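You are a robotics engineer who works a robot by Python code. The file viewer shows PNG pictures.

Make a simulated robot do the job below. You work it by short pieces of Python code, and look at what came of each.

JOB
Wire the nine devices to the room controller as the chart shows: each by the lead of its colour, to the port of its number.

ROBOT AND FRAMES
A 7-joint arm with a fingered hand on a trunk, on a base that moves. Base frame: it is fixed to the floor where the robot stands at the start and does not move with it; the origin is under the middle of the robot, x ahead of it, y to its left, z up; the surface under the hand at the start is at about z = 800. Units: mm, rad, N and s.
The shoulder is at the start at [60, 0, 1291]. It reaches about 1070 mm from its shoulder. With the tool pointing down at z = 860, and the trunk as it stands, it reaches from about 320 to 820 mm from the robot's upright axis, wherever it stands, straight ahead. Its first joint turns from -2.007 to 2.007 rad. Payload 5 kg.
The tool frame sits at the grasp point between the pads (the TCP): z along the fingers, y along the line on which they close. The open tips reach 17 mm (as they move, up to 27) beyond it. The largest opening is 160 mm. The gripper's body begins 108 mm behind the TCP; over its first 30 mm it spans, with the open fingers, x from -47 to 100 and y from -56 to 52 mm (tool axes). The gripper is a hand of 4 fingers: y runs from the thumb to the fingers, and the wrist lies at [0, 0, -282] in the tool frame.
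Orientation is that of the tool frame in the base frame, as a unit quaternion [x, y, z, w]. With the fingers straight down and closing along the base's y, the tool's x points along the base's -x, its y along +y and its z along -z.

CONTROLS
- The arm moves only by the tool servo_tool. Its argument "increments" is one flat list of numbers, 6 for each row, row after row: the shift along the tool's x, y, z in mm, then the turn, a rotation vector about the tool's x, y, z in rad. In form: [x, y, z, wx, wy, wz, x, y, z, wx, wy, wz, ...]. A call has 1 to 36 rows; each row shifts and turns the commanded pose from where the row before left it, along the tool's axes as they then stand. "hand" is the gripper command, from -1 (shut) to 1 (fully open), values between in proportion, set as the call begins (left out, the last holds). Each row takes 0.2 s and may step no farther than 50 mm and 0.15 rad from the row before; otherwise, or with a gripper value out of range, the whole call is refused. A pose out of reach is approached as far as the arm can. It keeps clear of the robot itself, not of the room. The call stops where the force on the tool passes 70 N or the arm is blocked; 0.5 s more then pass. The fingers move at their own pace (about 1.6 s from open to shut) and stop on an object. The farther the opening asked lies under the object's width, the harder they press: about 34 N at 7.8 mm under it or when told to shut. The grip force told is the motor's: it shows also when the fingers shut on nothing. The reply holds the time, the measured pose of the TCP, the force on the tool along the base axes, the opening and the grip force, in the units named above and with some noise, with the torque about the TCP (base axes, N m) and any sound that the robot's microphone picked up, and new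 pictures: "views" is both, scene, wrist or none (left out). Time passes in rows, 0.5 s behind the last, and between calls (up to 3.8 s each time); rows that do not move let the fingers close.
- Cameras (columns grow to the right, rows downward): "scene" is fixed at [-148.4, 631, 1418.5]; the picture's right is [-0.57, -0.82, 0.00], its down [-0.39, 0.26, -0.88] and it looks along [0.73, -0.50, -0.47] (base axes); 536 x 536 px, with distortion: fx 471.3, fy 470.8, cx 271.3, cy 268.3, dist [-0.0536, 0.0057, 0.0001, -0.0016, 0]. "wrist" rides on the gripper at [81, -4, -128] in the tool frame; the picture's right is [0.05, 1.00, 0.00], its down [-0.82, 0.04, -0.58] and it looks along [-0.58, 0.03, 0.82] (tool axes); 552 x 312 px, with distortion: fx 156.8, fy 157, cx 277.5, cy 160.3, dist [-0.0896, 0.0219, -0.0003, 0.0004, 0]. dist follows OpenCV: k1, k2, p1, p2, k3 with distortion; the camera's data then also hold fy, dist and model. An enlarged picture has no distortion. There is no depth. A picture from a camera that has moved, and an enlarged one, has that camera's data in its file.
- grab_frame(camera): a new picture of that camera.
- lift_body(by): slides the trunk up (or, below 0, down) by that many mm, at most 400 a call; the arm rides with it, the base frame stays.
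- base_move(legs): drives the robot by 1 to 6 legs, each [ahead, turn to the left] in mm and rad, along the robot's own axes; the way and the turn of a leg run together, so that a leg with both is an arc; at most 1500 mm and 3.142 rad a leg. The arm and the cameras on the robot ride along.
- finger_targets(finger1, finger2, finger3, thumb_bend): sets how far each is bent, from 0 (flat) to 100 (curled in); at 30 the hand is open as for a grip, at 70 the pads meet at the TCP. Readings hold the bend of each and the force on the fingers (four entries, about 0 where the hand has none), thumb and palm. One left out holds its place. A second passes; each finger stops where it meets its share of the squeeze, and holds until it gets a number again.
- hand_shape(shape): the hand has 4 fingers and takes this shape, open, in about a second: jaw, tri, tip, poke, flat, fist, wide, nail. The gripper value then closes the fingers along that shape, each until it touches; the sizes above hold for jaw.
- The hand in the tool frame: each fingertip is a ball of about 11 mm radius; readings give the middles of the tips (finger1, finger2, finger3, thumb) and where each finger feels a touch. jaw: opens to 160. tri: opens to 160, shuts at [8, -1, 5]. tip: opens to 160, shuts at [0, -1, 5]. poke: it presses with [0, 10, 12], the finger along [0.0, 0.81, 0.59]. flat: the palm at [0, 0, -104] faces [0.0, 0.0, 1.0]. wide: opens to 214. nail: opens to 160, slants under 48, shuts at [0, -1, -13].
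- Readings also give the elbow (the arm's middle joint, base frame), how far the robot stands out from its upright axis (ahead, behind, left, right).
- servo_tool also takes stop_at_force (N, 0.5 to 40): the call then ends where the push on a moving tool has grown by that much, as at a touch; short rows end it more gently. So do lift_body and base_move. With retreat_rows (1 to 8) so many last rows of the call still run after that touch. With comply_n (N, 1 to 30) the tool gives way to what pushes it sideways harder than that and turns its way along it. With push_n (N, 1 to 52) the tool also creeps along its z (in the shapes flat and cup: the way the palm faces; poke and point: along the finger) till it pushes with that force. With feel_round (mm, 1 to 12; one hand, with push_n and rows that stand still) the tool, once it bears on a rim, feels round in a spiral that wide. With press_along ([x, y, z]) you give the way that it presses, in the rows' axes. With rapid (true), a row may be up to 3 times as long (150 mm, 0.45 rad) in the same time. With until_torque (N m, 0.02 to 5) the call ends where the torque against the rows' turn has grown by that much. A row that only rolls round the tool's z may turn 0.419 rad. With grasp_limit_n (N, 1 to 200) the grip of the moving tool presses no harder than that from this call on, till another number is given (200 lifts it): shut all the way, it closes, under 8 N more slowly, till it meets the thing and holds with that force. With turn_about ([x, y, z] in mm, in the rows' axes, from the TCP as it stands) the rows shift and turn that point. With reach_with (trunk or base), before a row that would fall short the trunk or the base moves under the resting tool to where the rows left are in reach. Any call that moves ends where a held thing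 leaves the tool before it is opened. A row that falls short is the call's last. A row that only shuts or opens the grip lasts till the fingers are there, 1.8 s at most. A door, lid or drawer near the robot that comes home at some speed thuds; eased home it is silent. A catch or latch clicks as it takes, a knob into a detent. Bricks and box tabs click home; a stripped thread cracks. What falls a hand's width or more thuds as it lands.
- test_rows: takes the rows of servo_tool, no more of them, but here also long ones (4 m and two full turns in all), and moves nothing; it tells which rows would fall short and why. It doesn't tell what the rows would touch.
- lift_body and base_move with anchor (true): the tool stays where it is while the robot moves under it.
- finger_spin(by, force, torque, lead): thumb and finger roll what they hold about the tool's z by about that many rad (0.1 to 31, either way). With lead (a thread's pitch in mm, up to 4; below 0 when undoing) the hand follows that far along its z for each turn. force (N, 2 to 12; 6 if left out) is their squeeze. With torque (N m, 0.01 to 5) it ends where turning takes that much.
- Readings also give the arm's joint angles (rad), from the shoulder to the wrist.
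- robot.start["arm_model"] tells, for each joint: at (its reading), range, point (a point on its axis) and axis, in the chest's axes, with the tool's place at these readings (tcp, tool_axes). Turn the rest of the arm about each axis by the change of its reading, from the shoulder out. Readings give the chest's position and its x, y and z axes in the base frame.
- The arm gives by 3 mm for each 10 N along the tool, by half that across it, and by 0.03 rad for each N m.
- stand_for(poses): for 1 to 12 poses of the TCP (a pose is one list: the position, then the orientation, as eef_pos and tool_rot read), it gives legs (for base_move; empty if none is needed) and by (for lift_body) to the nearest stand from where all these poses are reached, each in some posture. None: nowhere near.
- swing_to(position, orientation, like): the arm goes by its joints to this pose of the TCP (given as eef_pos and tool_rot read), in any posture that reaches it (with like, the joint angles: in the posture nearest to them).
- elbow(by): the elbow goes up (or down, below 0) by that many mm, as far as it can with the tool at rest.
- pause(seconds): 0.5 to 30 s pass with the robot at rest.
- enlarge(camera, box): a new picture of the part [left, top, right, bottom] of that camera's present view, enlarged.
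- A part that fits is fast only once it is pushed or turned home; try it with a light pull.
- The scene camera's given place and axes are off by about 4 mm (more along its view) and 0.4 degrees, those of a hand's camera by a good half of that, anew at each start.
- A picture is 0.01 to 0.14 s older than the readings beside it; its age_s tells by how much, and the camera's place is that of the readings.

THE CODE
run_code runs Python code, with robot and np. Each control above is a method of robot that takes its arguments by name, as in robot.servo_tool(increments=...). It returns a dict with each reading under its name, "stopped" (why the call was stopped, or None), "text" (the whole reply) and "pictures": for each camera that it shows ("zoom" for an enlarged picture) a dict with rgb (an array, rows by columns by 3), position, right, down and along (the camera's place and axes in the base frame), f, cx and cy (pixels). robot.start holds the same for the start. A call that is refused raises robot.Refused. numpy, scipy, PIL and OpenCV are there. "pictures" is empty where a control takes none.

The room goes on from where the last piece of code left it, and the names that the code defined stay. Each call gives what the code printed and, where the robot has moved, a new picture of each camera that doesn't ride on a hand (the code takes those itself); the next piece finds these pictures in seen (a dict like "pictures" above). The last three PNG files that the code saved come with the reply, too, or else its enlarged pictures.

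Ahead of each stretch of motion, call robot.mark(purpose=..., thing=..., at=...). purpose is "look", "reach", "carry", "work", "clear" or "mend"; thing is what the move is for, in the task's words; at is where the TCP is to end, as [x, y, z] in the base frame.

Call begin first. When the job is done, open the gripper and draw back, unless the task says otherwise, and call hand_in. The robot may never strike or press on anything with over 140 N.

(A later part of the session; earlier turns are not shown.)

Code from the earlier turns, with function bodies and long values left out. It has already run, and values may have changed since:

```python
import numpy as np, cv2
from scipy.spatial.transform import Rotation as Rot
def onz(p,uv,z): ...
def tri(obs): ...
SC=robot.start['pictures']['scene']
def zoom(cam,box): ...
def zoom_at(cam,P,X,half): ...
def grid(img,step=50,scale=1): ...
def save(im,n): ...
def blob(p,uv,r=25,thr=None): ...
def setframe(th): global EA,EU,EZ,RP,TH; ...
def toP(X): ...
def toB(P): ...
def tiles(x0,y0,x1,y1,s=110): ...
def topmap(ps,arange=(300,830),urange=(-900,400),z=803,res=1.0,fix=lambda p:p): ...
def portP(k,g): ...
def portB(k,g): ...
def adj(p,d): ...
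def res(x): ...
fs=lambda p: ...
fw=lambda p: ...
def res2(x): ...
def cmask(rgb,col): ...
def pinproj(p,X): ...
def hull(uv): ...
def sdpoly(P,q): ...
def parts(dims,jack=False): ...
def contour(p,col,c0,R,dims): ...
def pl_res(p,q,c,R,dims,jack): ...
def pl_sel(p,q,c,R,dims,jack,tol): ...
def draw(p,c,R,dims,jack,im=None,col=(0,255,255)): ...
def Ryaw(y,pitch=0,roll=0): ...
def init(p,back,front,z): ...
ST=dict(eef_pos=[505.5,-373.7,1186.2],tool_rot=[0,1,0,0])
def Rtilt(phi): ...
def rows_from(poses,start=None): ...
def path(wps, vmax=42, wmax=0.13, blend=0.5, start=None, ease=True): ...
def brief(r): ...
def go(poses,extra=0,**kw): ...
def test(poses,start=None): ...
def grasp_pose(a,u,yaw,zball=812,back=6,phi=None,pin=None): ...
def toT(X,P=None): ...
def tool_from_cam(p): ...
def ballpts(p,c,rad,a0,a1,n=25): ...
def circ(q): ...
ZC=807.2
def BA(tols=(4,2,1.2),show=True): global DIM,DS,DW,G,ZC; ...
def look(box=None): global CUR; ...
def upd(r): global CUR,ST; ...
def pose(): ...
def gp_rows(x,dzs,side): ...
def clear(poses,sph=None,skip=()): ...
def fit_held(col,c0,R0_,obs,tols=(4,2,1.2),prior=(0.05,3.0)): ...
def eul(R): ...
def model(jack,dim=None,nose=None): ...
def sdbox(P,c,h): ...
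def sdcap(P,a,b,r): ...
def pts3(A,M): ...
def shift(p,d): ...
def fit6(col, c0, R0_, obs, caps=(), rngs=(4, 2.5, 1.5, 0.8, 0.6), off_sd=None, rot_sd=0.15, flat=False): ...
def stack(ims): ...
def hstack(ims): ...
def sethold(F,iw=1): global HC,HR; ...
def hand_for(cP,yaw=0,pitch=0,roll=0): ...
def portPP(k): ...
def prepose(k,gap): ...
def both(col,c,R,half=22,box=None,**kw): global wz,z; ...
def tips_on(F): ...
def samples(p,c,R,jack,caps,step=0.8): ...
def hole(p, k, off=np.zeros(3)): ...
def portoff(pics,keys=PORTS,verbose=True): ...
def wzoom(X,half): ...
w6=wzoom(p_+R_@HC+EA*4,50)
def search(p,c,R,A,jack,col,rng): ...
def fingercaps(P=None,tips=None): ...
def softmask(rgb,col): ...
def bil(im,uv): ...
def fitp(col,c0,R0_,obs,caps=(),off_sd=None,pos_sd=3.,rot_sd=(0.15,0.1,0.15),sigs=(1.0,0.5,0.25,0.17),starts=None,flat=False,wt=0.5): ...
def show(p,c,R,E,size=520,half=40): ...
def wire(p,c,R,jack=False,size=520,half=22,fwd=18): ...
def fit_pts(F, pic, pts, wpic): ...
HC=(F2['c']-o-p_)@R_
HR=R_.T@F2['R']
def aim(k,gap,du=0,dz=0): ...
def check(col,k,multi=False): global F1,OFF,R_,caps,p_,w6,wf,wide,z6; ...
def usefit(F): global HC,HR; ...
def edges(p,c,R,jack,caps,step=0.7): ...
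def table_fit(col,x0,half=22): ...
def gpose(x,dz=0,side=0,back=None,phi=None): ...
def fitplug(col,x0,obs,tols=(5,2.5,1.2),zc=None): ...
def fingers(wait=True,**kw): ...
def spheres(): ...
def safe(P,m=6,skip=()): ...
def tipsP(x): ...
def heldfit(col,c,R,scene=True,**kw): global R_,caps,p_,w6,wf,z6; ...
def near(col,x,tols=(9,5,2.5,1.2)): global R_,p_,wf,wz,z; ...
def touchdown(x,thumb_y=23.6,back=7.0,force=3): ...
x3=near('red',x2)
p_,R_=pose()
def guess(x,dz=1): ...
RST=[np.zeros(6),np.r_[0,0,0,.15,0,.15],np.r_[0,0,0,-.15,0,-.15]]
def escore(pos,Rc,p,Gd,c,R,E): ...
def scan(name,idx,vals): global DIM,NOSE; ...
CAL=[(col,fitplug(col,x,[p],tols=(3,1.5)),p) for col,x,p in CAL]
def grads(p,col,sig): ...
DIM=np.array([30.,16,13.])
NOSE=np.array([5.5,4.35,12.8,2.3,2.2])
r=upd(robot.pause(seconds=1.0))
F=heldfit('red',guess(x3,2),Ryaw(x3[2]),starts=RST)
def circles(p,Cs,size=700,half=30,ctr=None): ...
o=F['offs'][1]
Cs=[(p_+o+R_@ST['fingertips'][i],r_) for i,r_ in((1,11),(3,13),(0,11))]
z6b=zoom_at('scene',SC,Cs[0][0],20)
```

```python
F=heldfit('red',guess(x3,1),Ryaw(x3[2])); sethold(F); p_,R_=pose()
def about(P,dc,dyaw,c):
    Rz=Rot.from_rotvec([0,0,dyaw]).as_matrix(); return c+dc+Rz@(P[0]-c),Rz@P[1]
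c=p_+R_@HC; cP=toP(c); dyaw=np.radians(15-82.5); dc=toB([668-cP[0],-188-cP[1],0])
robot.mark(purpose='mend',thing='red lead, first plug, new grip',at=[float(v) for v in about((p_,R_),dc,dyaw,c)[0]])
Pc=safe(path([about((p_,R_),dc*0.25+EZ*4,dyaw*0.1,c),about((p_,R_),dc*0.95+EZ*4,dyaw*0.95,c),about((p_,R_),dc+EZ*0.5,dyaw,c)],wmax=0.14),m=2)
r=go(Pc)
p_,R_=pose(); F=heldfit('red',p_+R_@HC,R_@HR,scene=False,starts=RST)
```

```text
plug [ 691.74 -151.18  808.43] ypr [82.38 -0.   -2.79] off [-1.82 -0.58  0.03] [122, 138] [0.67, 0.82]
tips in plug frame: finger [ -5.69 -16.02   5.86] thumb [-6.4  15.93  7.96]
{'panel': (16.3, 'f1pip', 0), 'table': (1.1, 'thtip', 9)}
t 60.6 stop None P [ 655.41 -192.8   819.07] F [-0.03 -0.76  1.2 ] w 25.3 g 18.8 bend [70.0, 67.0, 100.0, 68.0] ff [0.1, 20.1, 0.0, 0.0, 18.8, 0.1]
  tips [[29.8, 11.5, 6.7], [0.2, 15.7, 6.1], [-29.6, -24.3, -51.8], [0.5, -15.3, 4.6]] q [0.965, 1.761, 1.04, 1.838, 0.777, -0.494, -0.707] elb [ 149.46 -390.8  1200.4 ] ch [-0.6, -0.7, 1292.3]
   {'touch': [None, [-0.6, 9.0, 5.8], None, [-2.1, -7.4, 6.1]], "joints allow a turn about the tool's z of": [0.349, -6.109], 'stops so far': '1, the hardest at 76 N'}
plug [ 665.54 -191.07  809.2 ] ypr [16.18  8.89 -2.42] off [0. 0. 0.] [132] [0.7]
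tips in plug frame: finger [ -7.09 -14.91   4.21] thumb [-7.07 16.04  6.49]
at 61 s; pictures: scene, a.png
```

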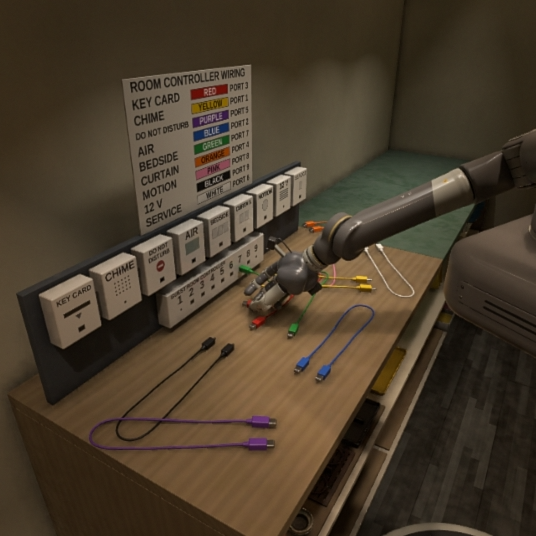

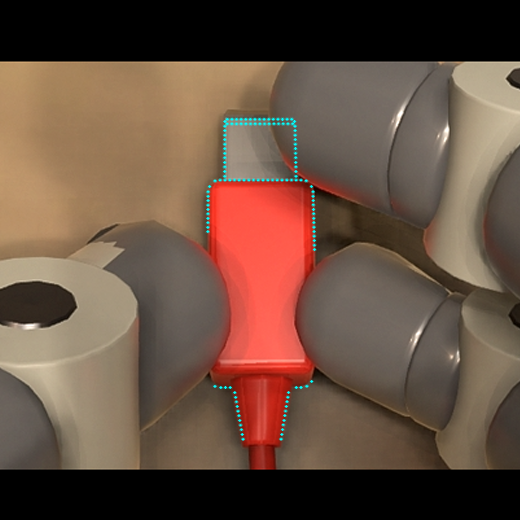

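```python
r=fingers(wait=False,finger2=63,thumb_bend=62)
p_,R_=pose()
r=go(path([(p_+EZ*45-EA*12,R_)],vmax=22))
print(toP(pose()[0]))
r=upd(robot.hand_shape(shape='nail')); brief(r)
r=fingers(finger1=0,finger2=65,finger3=100,thumb_bend=64)
x2=near('red',(668,-188,0.27))
```

```text
t 61.9 stop None P [ 654.6  -191.24  818.32] F [-0.49  0.12  2.3 ] w 32.4 g 0.6 bend [70.0, 63.0, 100.0, 64.0] ff [0.0, 0.1, 0.0, 0.0, 2.2, 0.0]
  tips [[29.8, 11.5, 6.7], [-0.6, 25.6, 7.1], [-29.6, -24.3, -51.8], [0.1, -26.0, 4.1]] q [0.965, 1.761, 1.04, 1.838, 0.777, -0.489, -0.707] elb [ 149.46 -390.8  1200.4 ] ch [-0.8, -0.7, 1292.3]
   {'mean force': [-0.23, 0.35, 1.02], 'touch': [None, None, None, [-6.3, -27.8, 18.8]], 'stops so far': '1, the hardest at 76 N'}
t 63.5 stop None P [ 643.55 -191.29  862.09] F [-0.28  0.35  0.4 ] w 34.8 g 0.0 bend [70.0, 63.0, 100.0, 62.0] ff [0.0, 0.0, 0.0, 0.0, 0.0, 0.1]
  tips [[29.8, 11.5, 6.7], [-0.6, 25.6, 7.1], [-29.6, -24.3, -51.8], [0.5, -30.0, 4.4]] q [1.004, 1.679, 1.066, 1.941, 0.829, -0.531, -0.677] elb [ 132.65 -400.91 1235.  ] ch [-0.1, 0.1, 1293.4]
   {"joints allow a turn about the tool's z of": [0.698, -6.283], 'stops so far': '1, the hardest at 76 N'}
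[ 643.55 -191.29  862.09]
t 64.4 stop None P [ 643.67 -191.04  861.59] F [ 0.26  0.32 -0.1 ] w 159.6 g 0.1 bend [4.0, 31.0, 5.0, 32.0] ff [0.0, 0.0, 0.1, 0.0, 0.1, 0.0]
  tips [[29.8, 122.2, -13.2], [0.3, 89.1, 6.6], [-29.9, 120.5, -10.9], [1.1, -87.6, 6.5]] q [1.002, 1.679, 1.066, 1.939, 0.827, -0.529, -0.677] elb [ 134.59 -401.49 1234.6 ] ch [-0.1, 0.0, 1293.4]
   {'stops so far': '1, the hardest at 76 N'}
t 67.7 stop None P [ 643.62 -191.18  861.58] F [-0.34 -0.72  0.2 ] w 140.5 g 0.1 bend [0.0, 65.0, 75.0, 64.0] ff [0.0, 0.0, 0.1, 0.0, 0.0, 0.1]
  tips [[29.8, 125.5, -16.0], [-0.1, 21.3, 7.1], [-29.8, -4.8, 5.4], [-0.2, -25.1, 3.6]] q [1.002, 1.679, 1.066, 1.939, 0.829, -0.529, -0.677] elb [ 134.59 -401.49 1234.6 ] ch [-0.1, 0.0, 1293.4]
   {'mean force': [-0.22, -0.2, -0.05], 'stops so far': '1, the hardest at 76 N'}
red [ 679.62 -184.69    0.58] n [74] rms 0.62
tips in plug frame: finger [-35.84  -7.65  48.9 ] thumb [-23.43  37.15  50.82]
at 68 s; pictures: scene, a.png
```

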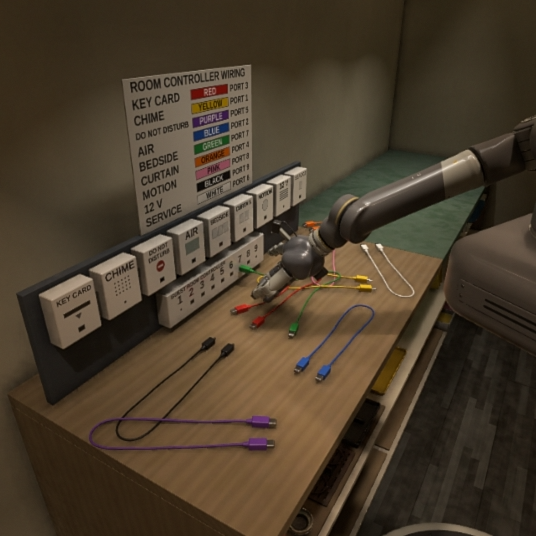

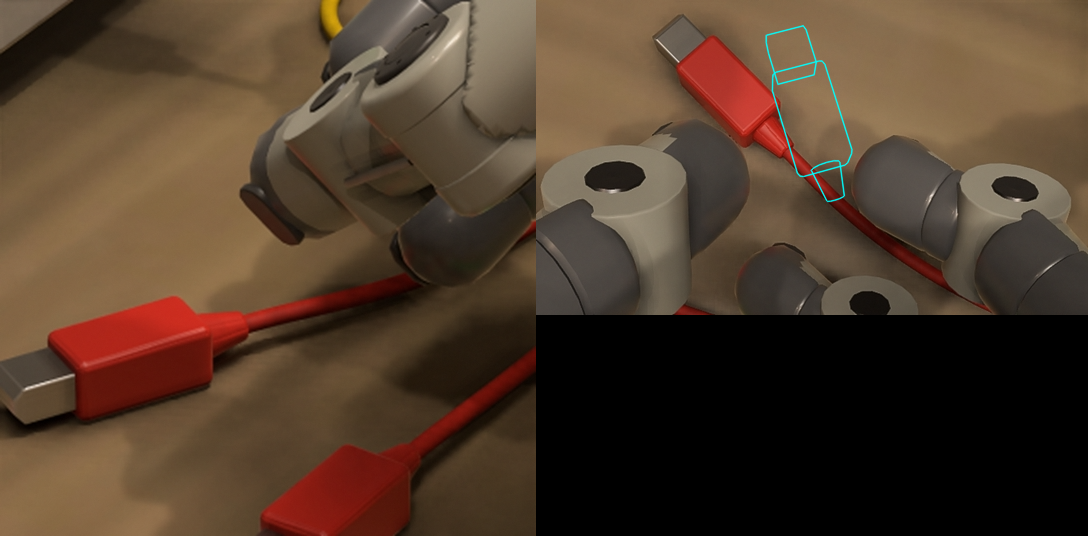

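```python
x2=near('red',(681,-163,1.0))
r=fingers(finger1=54,finger3=100)
assert r['bend'][0]>50 and r['bend'][2]>92
PIN=np.array([0,-1,5.]); BACK=7.5
r=go(safe(path([gpose(x2,dz=25),gpose(x2,dz=8)],vmax=20,wmax=0.13)))
x2=near('red',x2)
```

```text
red [ 680.54 -158.83    1.05] n [179] rms 0.12
tips in plug frame: finger [-58.26  -2.62  48.9 ] thumb [-26.83  31.64  50.82]
t 70.5 stop None P [ 643.62 -191.19  861.58] F [ 0.5  -0.35  0.4 ] w 62.6 g 0.1 bend [52.0, 65.0, 96.0, 64.0] ff [0.1, 0.0, 0.0, 0.1, 0.0, 0.1]
  tips [[30.8, 46.8, 7.2], [-0.1, 21.3, 7.1], [-29.7, -26.9, -43.3], [-0.2, -25.1, 3.6]] q [1.002, 1.679, 1.066, 1.939, 0.829, -0.529, -0.677] elb [ 134.59 -401.49 1234.6 ] ch [-0.1, -0.1, 1293.4]
   {'mean force': [-0.2, -0.21, 0.15], 'stops so far': '1, the hardest at 76 N'}
{'panel': (18.6, 'f1dip', 8), 'table': (7.7, 'f2tip', 8)}
t 72.8 stop None P [ 675.97 -168.18  826.86] F [-1.37 -0.79  0.1 ] w 58.5 g 0.1 bend [54.0, 65.0, 100.0, 64.0] ff [0.1, 0.1, 0.0, 0.0, 0.0, 0.0]
  tips [[29.7, 42.1, 5.8], [-0.1, 20.2, 6.6], [-30.3, -25.6, -52.9], [-0.2, -25.1, 3.6]] q [0.321, 1.356, 0.34, 1.318, 0.468, 0.86, -0.951] elb [ 339.33 -283.57 1336.1 ] ch [-0.0, 0.8, 1292.5]
   {"joints allow a turn about the tool's z of": [4.363, -2.793], 'stops so far': '1, the hardest at 76 N'}
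red [ 680.59 -159.05    1.06] n [272] rms 0.11
tips in plug frame: finger [ -5.89 -20.69  14.3 ] thumb [-7.46 24.64 16.38]
at 73 s; pictures: scene, a.png
```

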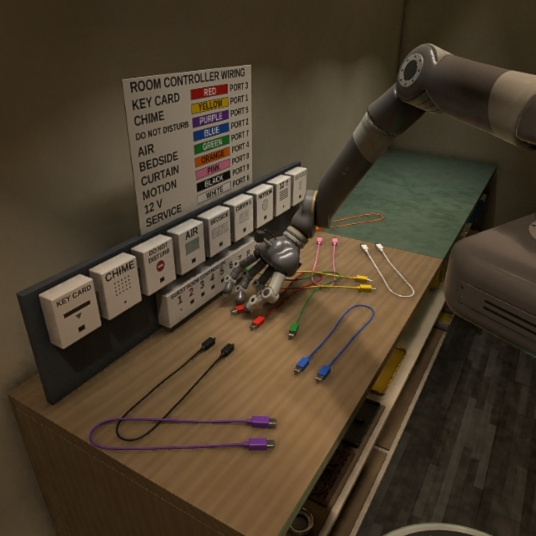

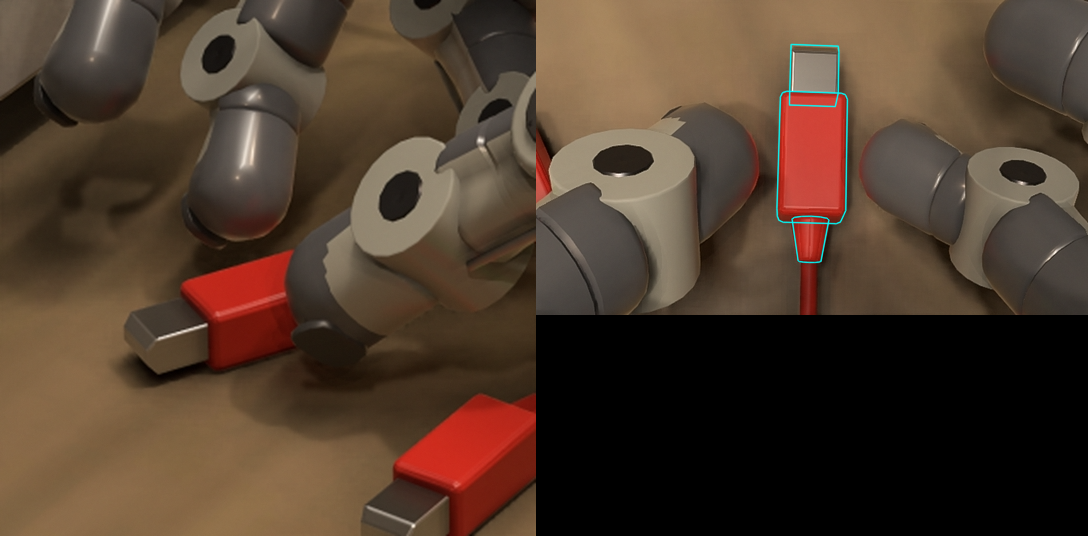

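```python
PHI=np.radians(50)
def touchdown(x,thumb_y=24.0,back=8.0,force=5):
    p_,R_=pose(); R=Ryaw(x[2]); Rn=R@Rtilt(PHI); piv=p_+R_@PIN; pn=piv-Rn@PIN; c=toB([x[0],x[1],ZC])
    f,t=[(pn+Rn@ST['fingertips'][i]-c)@R for i in(1,3)]; d=R[:,0]*(-back-(f[0]+t[0])/2)+R[:,1]*(thumb_y-t[1])
    h=t[2]-7.6; ds=[h*0.35,h*0.65,h-1.2,h,h+1,h+2,h+3]; ks=[0.7,1,1,1,1,1,1]
    return go([(pn+d*k-EZ*z_,Rn) for z_,k in zip(ds,ks)],stop_at_force=force)
r=touchdown(x2)
x3=near('red',x2,tols=(3,1.2)); print('z',[round((p_+R_@t)[2],1) for t in ST['fingertips']])
r=fingers(wait=False,finger2=80,thumb_bend=80)
F=heldfit('red',guess(x3,0.5),Ryaw(x3[2]),starts=RST[:1],rot_sd=(0.08,0.03,0.1))
```

```text
t 74.9 stop stopped in row 7: the force on the tool changed by as much as was asked; the commanded pose now lies on the row's line, as far along as the tool got P [ 677.97 -170.24  817.71] F [1.   1.19 0.2 ] w 59.0 g 0.3 bend [54.0, 65.0, 100.0, 63.0] ff [0.0, 0.0, 0.0, 0.1, 0.5, 0.1]
  tips [[29.7, 42.1, 5.8], [-0.1, 20.2, 6.6], [-30.3, -25.6, -52.9], [-0.1, -25.0, 3.1]] q [0.354, 1.436, 0.367, 1.23, 0.433, 0.96, -1.014] elb [ 333.48 -295.52 1306.6 ] ch [0.1, 0.8, 1292.4]
   {'touch': [None, None, None, [-8.5, -28.2, 18.1]], "joints allow a turn about the tool's z of": [4.538, -2.618], 'stops so far': '1, the hardest at 76 N', 'stopped in row 7': "the force on the tool changed by as much as was asked; the commanded pose now lies on the row's line, as far along as the tool got"}
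red [ 681.39 -158.35    1.05] n [293] rms 0.12
tips in plug frame: finger [ -6.89 -23.07   5.47] thumb [-9.88 22.1   7.94]
z [np.float64(836.5), np.float64(813.3), np.float64(828.7), np.float64(815.8)]
t 75.8 stop None P [ 677.62 -171.12  817.64] F [-0.64  0.52  1.6 ] w 53.8 g 15.4 bend [54.0, 69.0, 100.0, 67.0] ff [0.0, 15.3, 0.0, 0.1, 16.6, 0.1]
  tips [[29.7, 42.1, 5.8], [0.3, 14.2, 4.7], [-30.3, -25.6, -52.9], [0.0, -19.0, 4.1]] q [0.354, 1.436, 0.365, 1.23, 0.433, 0.962, -1.012] elb [ 333.67 -296.05 1308.4 ] ch [-0.1, 0.8, 1292.4]
   {'mean force': [-0.38, 0.0, 1.3], 'touch': [None, [-1.5, 6.9, 4.0], None, [-1.8, -11.6, 7.6]], 'stops so far': '1, the hardest at 76 N'}
plug [ 681.87 -160.18  808.73] ypr [60.36  0.84 -5.44] off [-0.33  0.04  0.47] [125, 138] [0.69, 0.88]
tips in plug frame: finger [ -7.96 -16.1    4.87] thumb [-8.83 16.91  8.39]
at 76 s; pictures: scene, a.png
```

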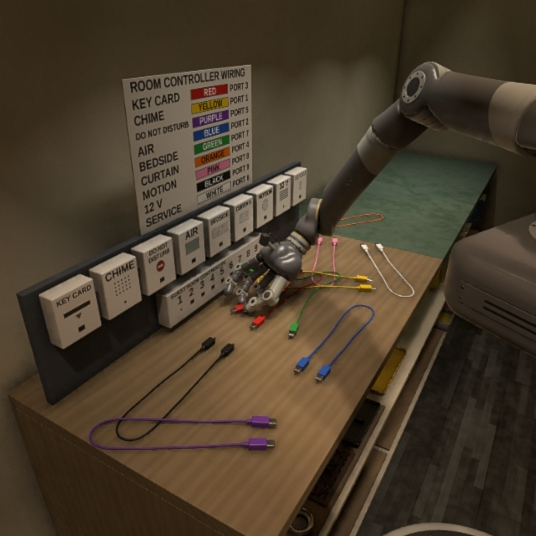

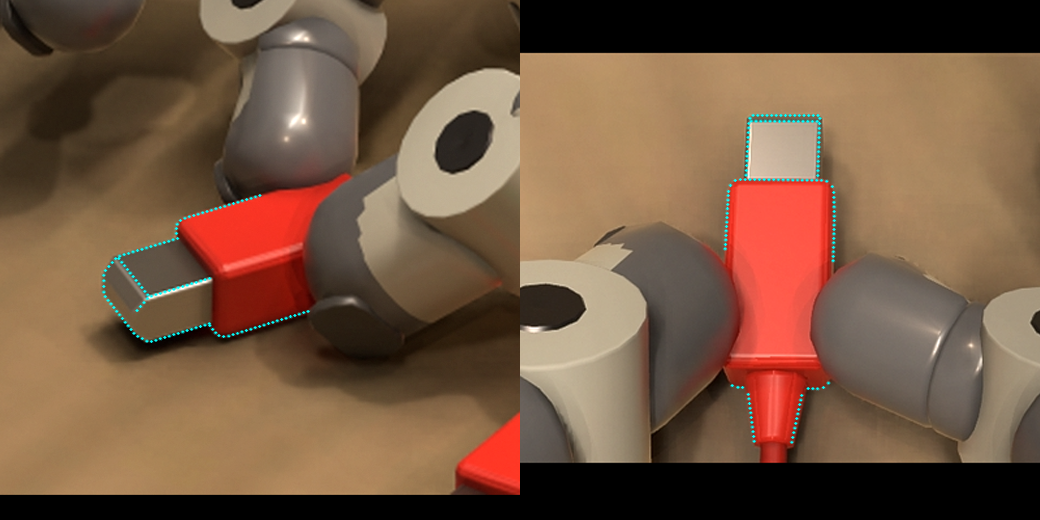

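```python
sethold(F); p_,R_=pose(); c=p_+R_@HC; cP=toP(c)
robot.mark(purpose='carry',thing='red lead, first plug, to port 3',at=[float(x) for x in prepose('p3',-13)[0]])
dyaw=np.radians(-52); dc=toB([685-cP[0],-128-cP[1],846-cP[2]])
r=go(safe(path([about((p_,R_),EZ*14,dyaw*0.1,c),about((p_,R_),dc,dyaw,c)],wmax=0.145)))
p_,R_=pose(); F=heldfit('red',p_+R_@HC,R_@HR,rot_sd=(0.1,0.05,0.1),pos_sd=1.5); i0=hstack(F['ims']); sethold(F)
r=go([],extra=3,hand=-1)
p_,R_=pose(); f,t=np.array(ST['fingertips'][1]),np.array(ST['fingertips'][3]); print(f,t)
mid=(f+t)/2+[0,0.7,0]; c0=p_+R_@(mid+HR@[6,0,-4.5])
F=heldfit('red',c0,R_@HR,starts=RST); save(stack([i0,hstack(F['ims'])]),'a.png')
```

```text
{'panel': (22.0, 'f1dip', 0), 'table': (10.5, 'thtip', 0)}
t 77.8 stop stopped in row 4: the held thing left the tool; the commanded pose is now the measured one P [ 676.39 -161.59  835.69] F [-0.44 -0.46 -0.1 ] w 47.8 g 0.1 bend [54.0, 73.0, 100.0, 68.0] ff [0.0, 0.1, 0.1, 0.1, 0.0, 0.0]
  tips [[29.7, 42.1, 5.8], [-0.6, 6.0, 0.2], [-30.3, -25.6, -52.9], [-0.2, -12.1, 1.7]] q [0.642, 1.464, 0.717, 1.543, 0.328, 0.412, -0.66] elb [ 256.83 -359.01 1307.7 ] ch [-1.1, 0.0, 1294.4]
   {"joints allow a turn about the tool's z of": [4.363, -3.316], 'stops so far': '1, the hardest at 76 N', 'stopped in row 4': 'the held thing left the tool; the commanded pose is now the measured one'}
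plug [ 683.15 -156.14  828.8 ] ypr [ 58.38   0.98 -16.24] off [2.02 1.39 1.68] [118, 106] [0.05, 0.43]
tips in plug frame: finger [-7.76 -5.89  6.44] thumb [-1.96 10.76 10.79]
t 80.7 stop None P [ 670.38 -165.75  837.47] F [-16.97  -3.17   4.9 ] w 0.0 g 33.5 bend [29.0, 82.0, 23.0, 53.0] ff [16.5, 0.0, 0.0, 0.0, 0.0, 0.0]
  tips [[30.5, 91.3, 5.9], [-0.4, -6.3, -19.3], [-30.6, 98.5, 3.5], [-0.2, -23.6, -15.1]] q [0.693, 1.48, 0.75, 1.587, 0.349, 0.344, -0.679] elb [ 240.86 -366.41 1300.9 ] ch [-2.4, -1.3, 1294.7]
   {'mean force': [-20.98, -5.9, 3.83], 'touch': [[36.4, 101.4, 13.3], None, None, None], "joints allow a turn about the tool's z of": [4.363, -3.316], 'stops so far': '1, the hardest at 76 N'}
[ -0.4  -6.3 -19.3] [ -0.2 -23.6 -15.1]
plug [ 654.71 -159.34  842.79] ypr [ 58.56   2.51 -17.77] off [ 0.02 -0.05  0.02] [113, 110] [0.02, 0.01]
tips in plug frame: finger [-10.36  -7.81   3.86] thumb [-2.16  7.8   6.32]
at 81 s; pictures: scene, a.png
```

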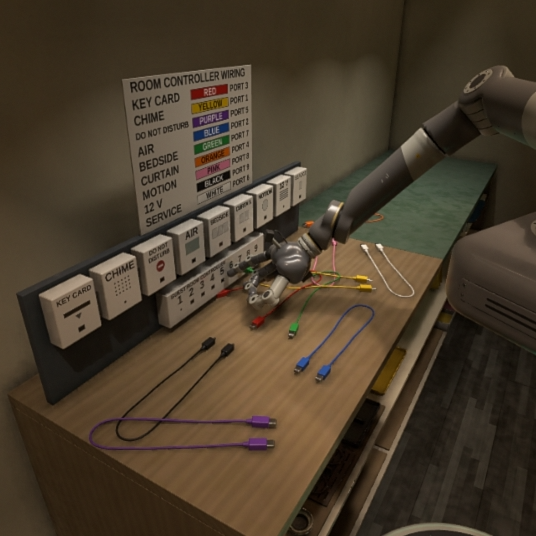

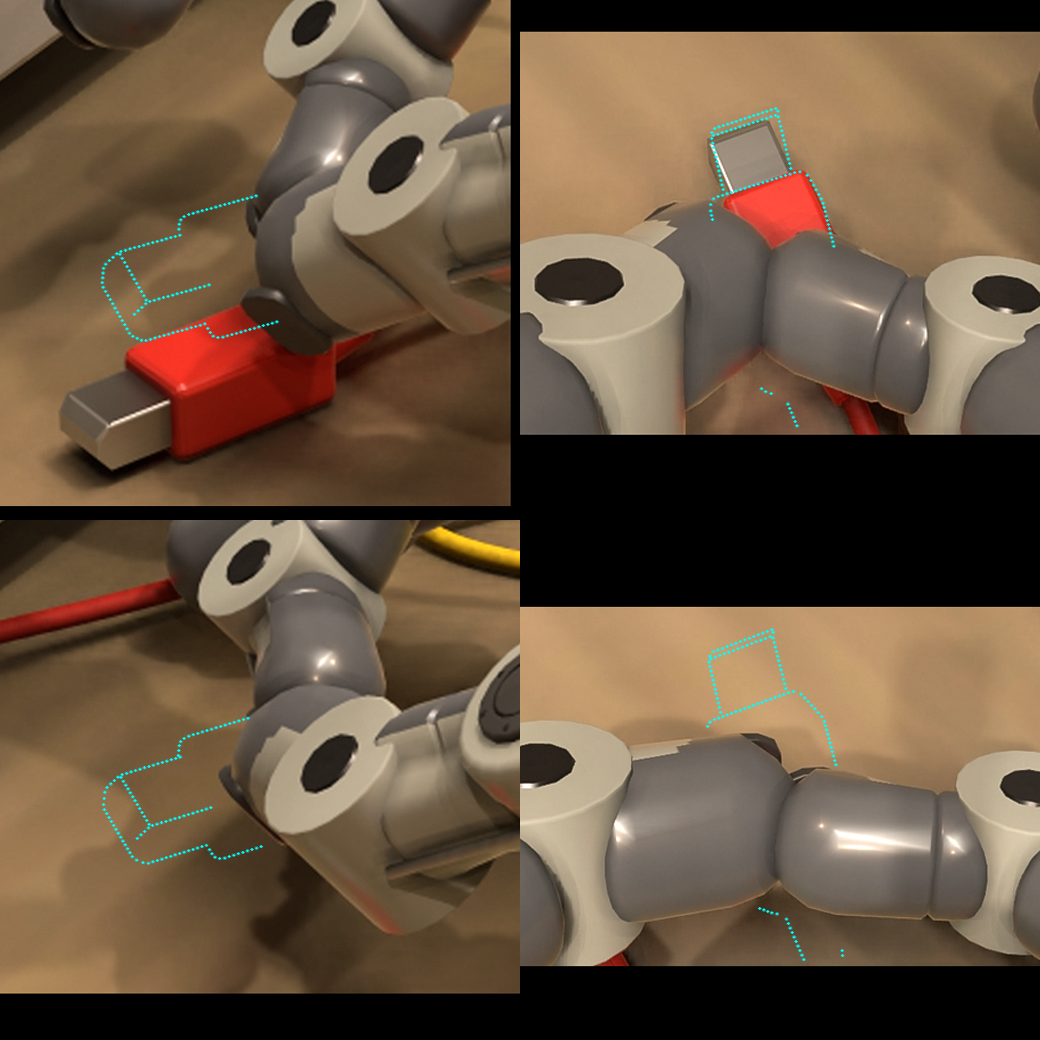

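```python
def go(poses,extra=0,strict=False,**kw):
    rows=rows_from(poses)+[0.]*6*extra
    for i in range(0,len(rows),216):
        r=upd(robot.servo_tool(increments=rows[i:i+216],**kw)); brief(r)
        if r['stopped']:
            if 'as much as was asked' not in r['stopped']: raise RuntimeError('STOPPED: '+r['stopped'])
            break
    return r
print(ST['text']); wf=look(); p_,R_=pose()
print([toP(p_+R_@t) for t in ST['fingertips']],eul(R_@Rtilt(PHI).T))
za=zoom_at('scene',SC,toB([715,-170,815]),42)
save(hstack([grid(za['rgb']),cv2.resize(wf['rgb'],None,fx=1.6,fy=1.6)]),'a.png')
```

```text
time: 80.7
eef_pos: [676.3, 138.0, 839.1]
tool_rot: [0.75, 0.504, 0.36, -0.231]
contact_force: [-14.0, -10.1, 4.9]
mean force: [-20.98, -5.9, 3.83]
moment: [0.18, -0.85, -1.14]
gripper_width: 0.0
grip_force: 33.5
shape: nail
bend: [29.0, 82.0, 23.0, 53.0]
finger forces: [16.5, 0.0, 0.0, 0.0, 0.0, 0.0]
fingertips: [[30.5, 91.3, 5.9], [-0.4, -6.3, -19.3], [-30.6, 98.5, 3.5], [-0.2, -23.6, -15.1]]
touch: [[36.4, 101.4, 13.3], -, -, -]
joint angles: [0.693, 1.48, 0.75, 1.587, 0.349, 0.344, -0.679]
elbow: [374.0, -228.9, 1300.9]
joints allow a turn about the tool's z of: [4.363, -3.316]
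trunk travel left (down, up): [-904.0, 86.0]
robot x, y, heading: [-0.3, 3.0, -0.005]
stands out: [786.0, 302.0, 345.0, 345.0]
chest position: [-2.4, -1.3, 1294.7]
chest axes: [[1.0, -0.0077, 0.0013], [0.0077, 1.0, 0.0009], [-0.0013, -0.0009, 1.0]]
stops so far: 1, the hardest at 76 N
[array([ 749.22, -217.04,  858.81]), array([ 654.77, -171.16,  849.28]), array([ 724.53, -250.18,  813.17]), array([ 645.67, -156.11,  846.5 ])] [42.25 -0.71 -0.93]
at 81 s; pictures: a.png
```

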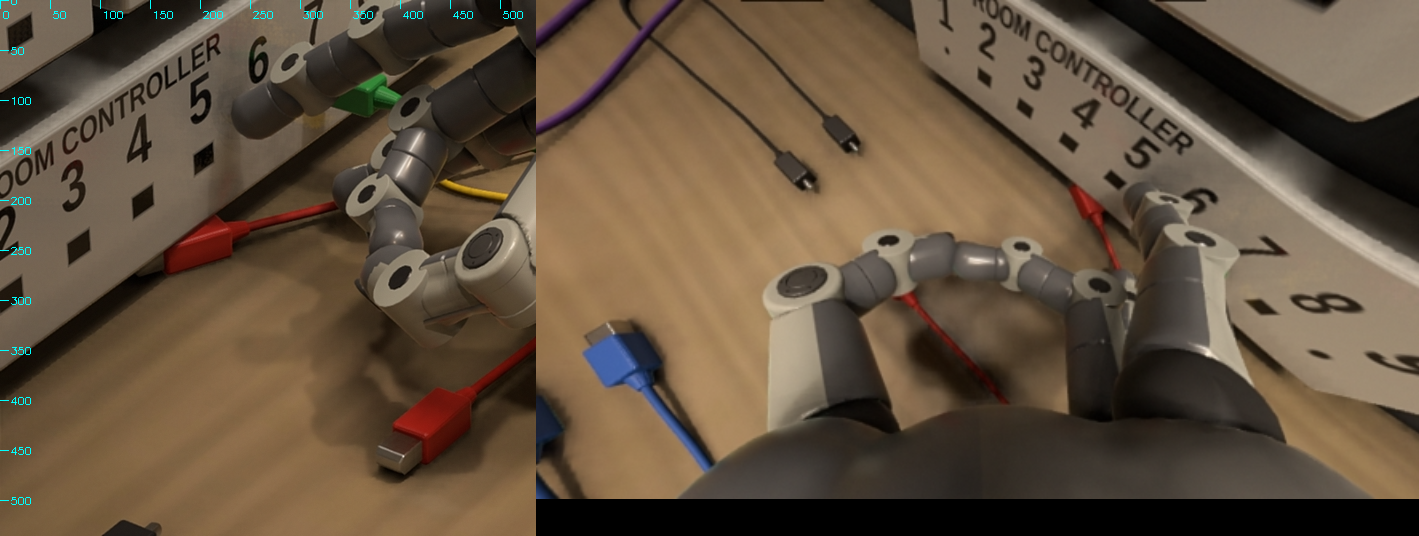

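```python
robot.mark(purpose='mend',thing='hand touching the controller',at=[float(v) for v in p_-EA*70+EZ*45+EU*15])
r=go(path([(p_-EA*25+EZ*8+EU*8,R_),(p_-EA*70+EZ*45+EU*15,R_)],vmax=20))
wf=look(); p_,R_=pose()
za=zoom_at('scene',SC,toB([715,-170,815]),42)
save(hstack([grid(za['rgb']),cv2.resize(wf['rgb'],None,fx=1.6,fy=1.6)]),'a.png')
w6=wzoom(p_+R_@[0,-10,-15],50); save(cv2.resize(w6['rgb'],None,fx=2,fy=2),'b.png')
```

```text
t 82.3 stop None P [ 604.92 -147.85  884.34] F [-0.24  0.89 -0.5 ] w 0.0 g 33.9 bend [27.0, 82.0, 27.0, 53.0] ff [0.1, 0.0, 0.0, 0.0, 0.1, 0.0]
  tips [[30.1, 93.7, 4.9], [-0.4, -6.3, -19.3], [-29.5, 94.6, 5.9], [-0.2, -23.6, -15.1]] q [0.822, 1.349, 0.773, 1.847, 0.354, 0.291, -0.674] elb [ 195.59 -387.66 1350.4 ] ch [0.0, -0.3, 1293.4]
   {"joints allow a turn about the tool's z of": [4.538, -3.491], 'stops so far': '1, the hardest at 76 N'}
at 82 s; pictures: scene, a.png, b.png
```

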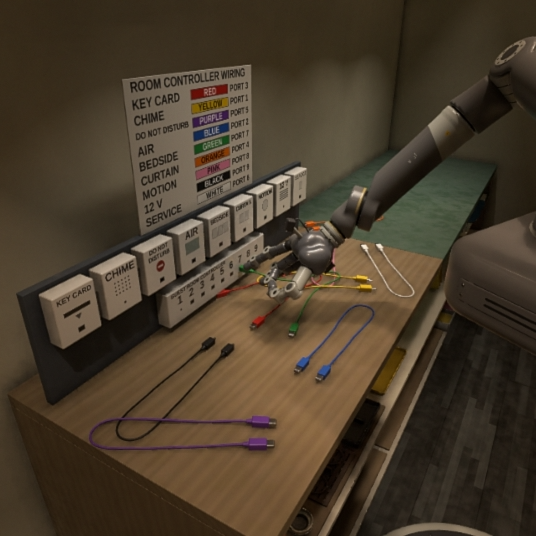

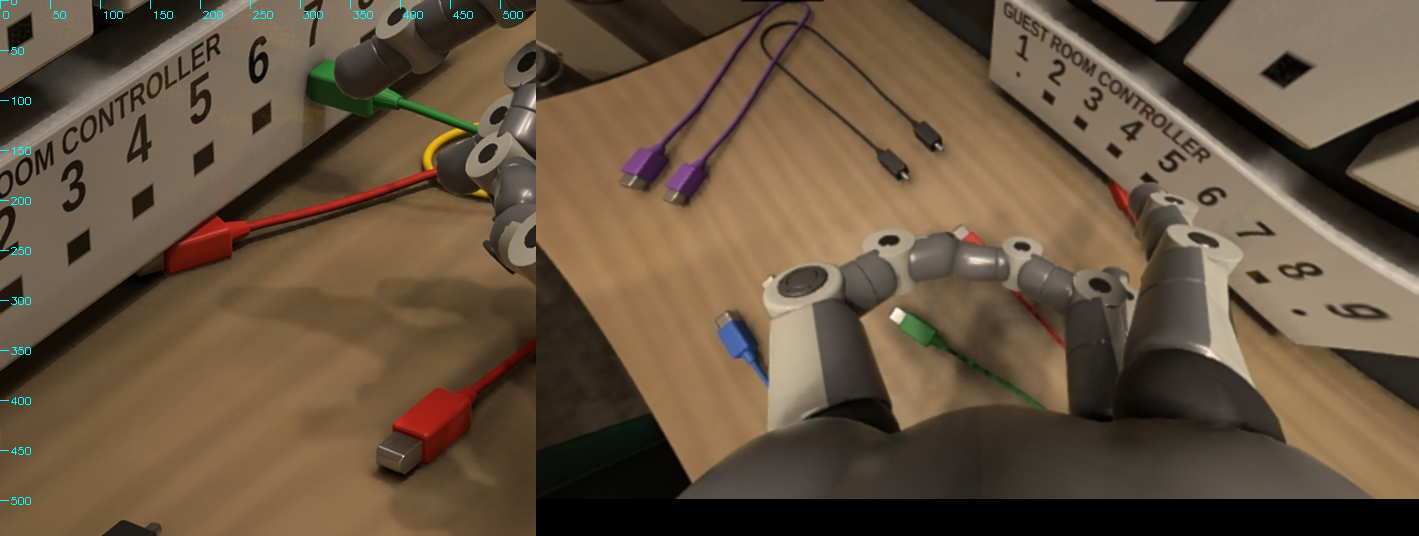

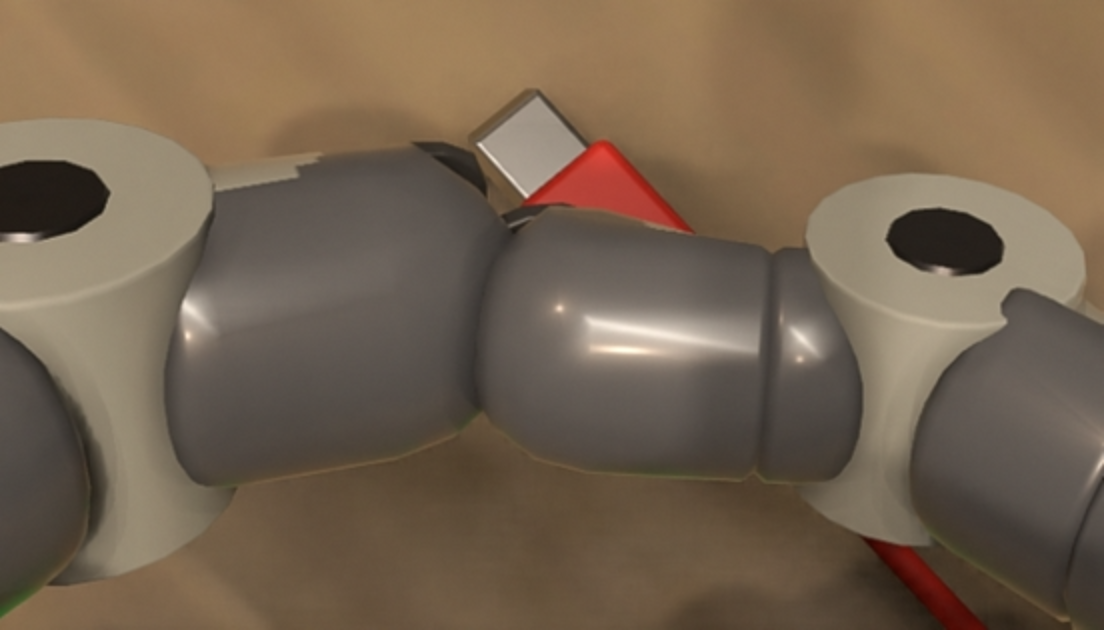

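```python
robot.mark(purpose='mend',thing='red lead, plug under the controller',at=[float(v) for v in pose()[0]])
r=upd(robot.finger_targets(finger1=0,finger2=64.5,finger3=100,thumb_bend=64)); brief(r)
TL=tiles(195,255,330,345,s=90)
save(topmap(TL,(560,800),(-380,-60),res=0.35,fix=fs),'b.png')
```

```text
t 83.6 stop None P [ 605.24 -147.9   884.04] F [-0.05  0.13  0.9 ] w 131.7 g 0.0 bend [1.0, 68.0, 56.0, 64.0] ff [0.0, 0.0, 0.0, 0.1, 0.1, 0.1]
  tips [[30.3, 126.5, -16.4], [0.0, 16.8, 1.9], [-30.1, 34.8, 14.5], [0.3, -17.0, -1.8]] q [0.819, 1.349, 0.771, 1.845, 0.354, 0.295, -0.675] elb [ 195.68 -381.84 1350.6 ] ch [0.1, -0.3, 1293.4]
   {'mean force': [0.04, -0.07, 0.27], 'stops so far': '1, the hardest at 76 N'}
at 84 s; pictures: scene, b.png
```

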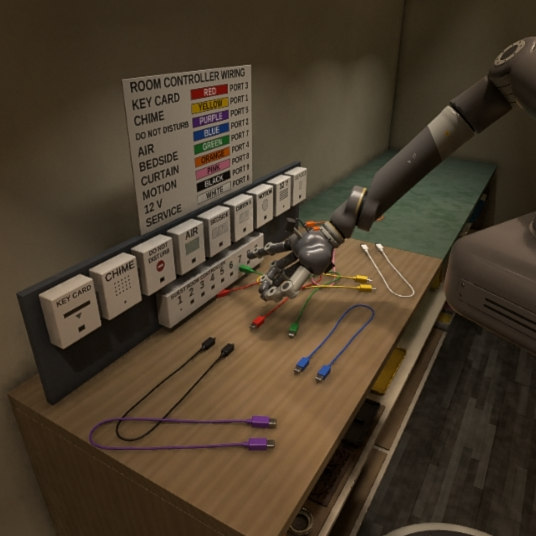

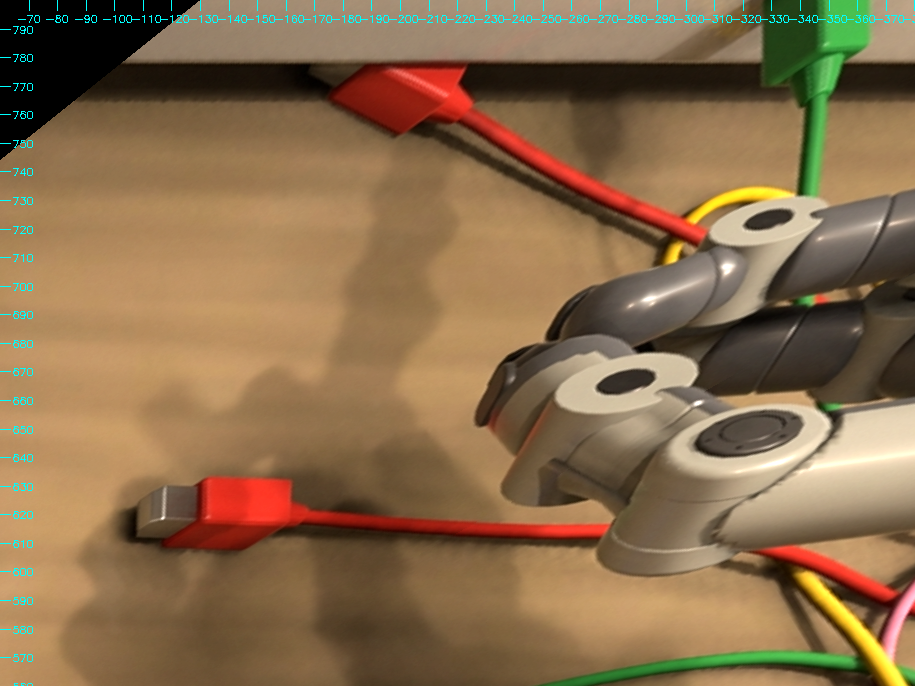

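```python
PHI=np.radians(45); PIN=np.array([0,-1,5.]); BACK=8.5
xr,im=table_fit('red',(621,-137,1.52))
robot.mark(purpose='reach',thing='red lead, first plug',at=[float(v) for v in gpose(xr)[0]])
r=upd(robot.finger_targets(finger1=20)); brief(r)
r=go(safe(path([gpose(xr,dz=48)],vmax=15,wmax=0.1),m=3))
n=0
while ST['bend'][2]<95 and n<8: r=upd(robot.pause(seconds=0.6)); n+=1
brief(r); assert ST['bend'][2]>=95
r=go(safe(path([gpose(xr,dz=8)],vmax=20)))
x2=near('red',xr)
```

```text
red [ 616.42 -132.76    1.54] n [250] rms 0.12
t 84.9 stop None P [ 605.25 -147.91  884.04] F [ 0.14 -0.4   0.1 ] w 116.3 g 0.0 bend [21.0, 64.0, 83.0, 64.0] ff [0.0, 0.0, 0.1, 0.0, 0.1, 0.0]
  tips [[30.4, 102.9, -0.2], [0.2, 23.3, 6.7], [-30.4, -19.0, -12.0], [0.1, -25.5, 3.8]] q [0.819, 1.349, 0.771, 1.845, 0.354, 0.295, -0.675] elb [ 195.68 -381.84 1350.6 ] ch [0.1, -0.3, 1293.4]
   {'mean force': [-0.1, -0.03, 0.03], 'stops so far': '1, the hardest at 76 N'}
{'panel': (29.4, 'f1tip', 8)}
t 87.2 stop None P [ 620.5  -144.7   866.16] F [-0.23  0.44 -0.2 ] w 116.4 g 0.1 bend [21.0, 64.0, 100.0, 64.0] ff [0.0, 0.0, 0.1, 0.0, 0.1, 0.1]
  tips [[30.4, 102.9, -0.2], [0.2, 23.3, 6.7], [-30.0, -25.3, -53.0], [0.1, -25.5, 3.8]] q [0.403, 1.389, 0.559, 1.227, -0.229, 1.225, -0.99] elb [ 325.13 -299.65 1331.6 ] ch [0.3, -0.4, 1293.4]
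   {"joints allow a turn about the tool's z of": [5.236, -2.269], 'stops so far': '1, the hardest at 76 N'}
t 87.2 stop None P [ 620.5  -144.7   866.16] F [-0.23  0.44 -0.2 ] w 116.4 g 0.1 bend [21.0, 64.0, 100.0, 64.0] ff [0.0, 0.0, 0.1, 0.0, 0.1, 0.1]
  tips [[30.4, 102.9, -0.2], [0.2, 23.3, 6.7], [-30.0, -25.3, -53.0], [0.1, -25.5, 3.8]] q [0.403, 1.389, 0.559, 1.227, -0.229, 1.225, -0.99] elb [ 325.13 -299.65 1331.6 ] ch [0.3, -0.4, 1293.4]
   {"joints allow a turn about the tool's z of": [5.236, -2.269], 'stops so far': '1, the hardest at 76 N'}
{'panel': (26.8, 'f1tip', 0), 'table': (8.2, 'thtip', 3)}
t 88.4 stop None P [ 615.64 -143.76  823.3 ] F [-0.35 -0.5  -0.1 ] w 116.4 g 0.0 bend [21.0, 64.0, 100.0, 64.0] ff [0.0, 0.0, 0.0, 0.1, 0.1, 0.0]
  tips [[30.4, 102.9, -0.2], [0.2, 23.3, 6.7], [-30.0, -25.3, -53.0], [0.1, -25.5, 3.8]] q [0.384, 1.471, 0.539, 1.161, -0.236, 1.213, -1.005] elb [ 330.1  -299.89 1300.  ] ch [0.3, -0.3, 1293.4]
   {"joints allow a turn about the tool's z of": [5.061, -2.269], 'stops so far': '1, the hardest at 76 N'}
red [ 616.61 -132.02    1.54] n [276] rms 0.12
tips in plug frame: finger [ -6.7  -22.67  10.75] thumb [-9.22 26.1  12.99]
at 88 s; pictures: scene, a.png
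```

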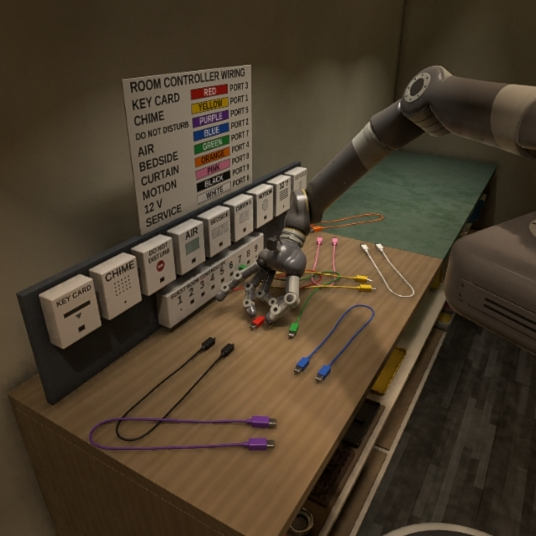

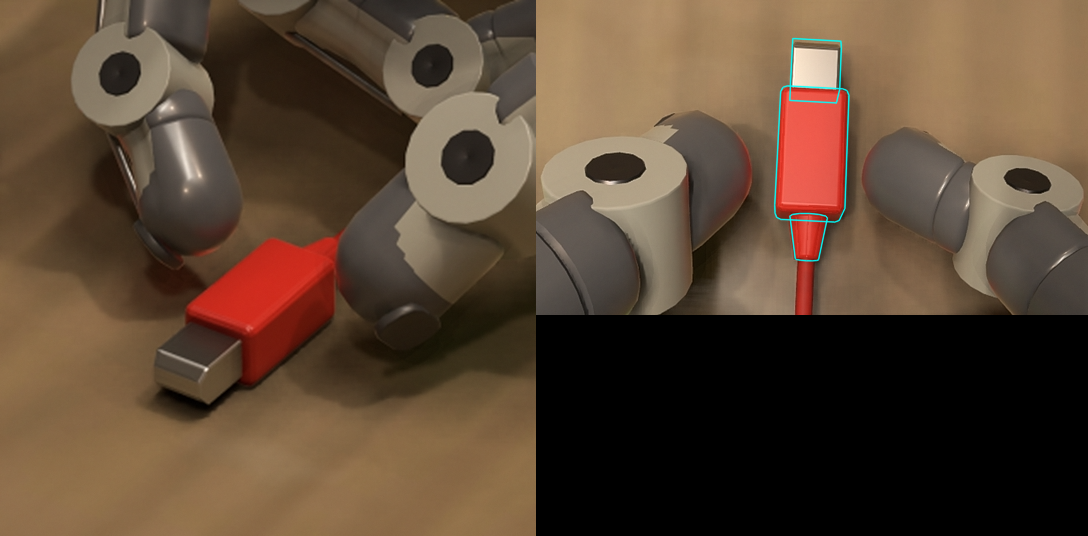

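```python
r=touchdown(x2,thumb_y=25,back=9.0,force=4)
x3=near('red',x2,tols=(3,1.2)); print('z',[round((p_+R_@t)[2],1) for t in ST['fingertips']])
ZT0=p_[2]
r=fingers(wait=False,finger2=69.5,thumb_bend=69.5)
F=heldfit('red',guess(x3,0),Ryaw(x3[2]),rot_sd=(0.08,0.03,0.1),pos_sd=1.5)
def cord(col,ctr,half=30,z=803.):
    zz=fs(zoom_at('scene',SC,toB([ctr[0],ctr[1],z]),half)); m=softmask(zz['rgb'],col)>0.7
    m=cv2.morphologyEx(m.astype(np.uint8),cv2.MORPH_OPEN,np.ones((3,3),np.uint8))>0
    v,u=np.nonzero(m); P=toP(onz(zz,np.c_[u,v],z))[:,:2]; return P
Pg=cord('green',(548,-220))
for u in range(-160,-300,-15):
    k=(np.abs(Pg[:,1]-u)<3)&(Pg[:,0]<590); print(u,Pg[k,0].mean().round(1) if k.any() else None,end='; ')
```

```text
t 90.3 stop None P [ 617.77 -145.47  818.4 ] F [-0.04 -0.09  4.3 ] w 116.3 g 1.7 bend [21.0, 64.0, 100.0, 64.0] ff [0.0, 0.1, 0.0, 0.1, 3.3, 0.0]
  tips [[30.4, 102.9, -0.2], [0.2, 23.3, 6.7], [-30.0, -25.3, -53.0], [0.1, -25.5, 3.8]] q [0.384, 1.482, 0.536, 1.152, -0.23, 1.199, -1.002] elb [ 331.69 -299.32 1294.2 ] ch [0.0, -0.3, 1293.4]
   {'touch': [None, None, None, [-8.5, -28.2, 19.5]], "joints allow a turn about the tool's z of": [5.061, -2.269], 'stops so far': '1, the hardest at 76 N'}
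red [ 617.8  -131.19    1.54] n [286] rms 0.10
tips in plug frame: finger [ -9.52 -23.75   5.94] thumb [-11.43  25.06   7.95]
z [np.float64(839.9), np.float64(813.8), np.float64(835.1), np.float64(815.8)]
t 91.4 stop None P [ 617.38 -147.66  820.31] F [-2.4  -0.64  7.2 ] w 108.1 g 11.3 bend [21.0, 66.0, 100.0, 70.0] ff [0.0, 7.7, 0.1, 0.0, 14.8, 0.0]
  tips [[30.4, 102.9, -0.2], [-0.1, 17.6, 8.2], [-30.0, -25.3, -53.0], [-0.2, -15.9, 6.8]] q [0.382, 1.482, 0.536, 1.148, -0.234, 1.208, -1.002] elb [ 329.73 -297.84 1296.8 ] ch [-1.1, 0.5, 1295.1]
   {'mean force': [-1.17, -1.27, 6.37], 'touch': [None, [-0.2, 10.0, 8.3], None, [-4.0, -13.0, 13.9]], 'stops so far': '1, the hardest at 76 N'}
plug [ 617.43 -131.93  807.65] ypr [88.57  0.58  0.14] off [-1.54 -0.15 -0.02] [132, 148] [0.77, 0.97]
tips in plug frame: finger [-10.47 -16.43   6.64] thumb [-11.16  17.08   7.58]
-160 521.9; -175 523.1; -190 502.2; -205 547.5; -220 551.3; -235 555.2; -250 558.7; -265 561.8; -280 564.7; -295 567.1;
at 91 s; pictures: scene, a.png
```

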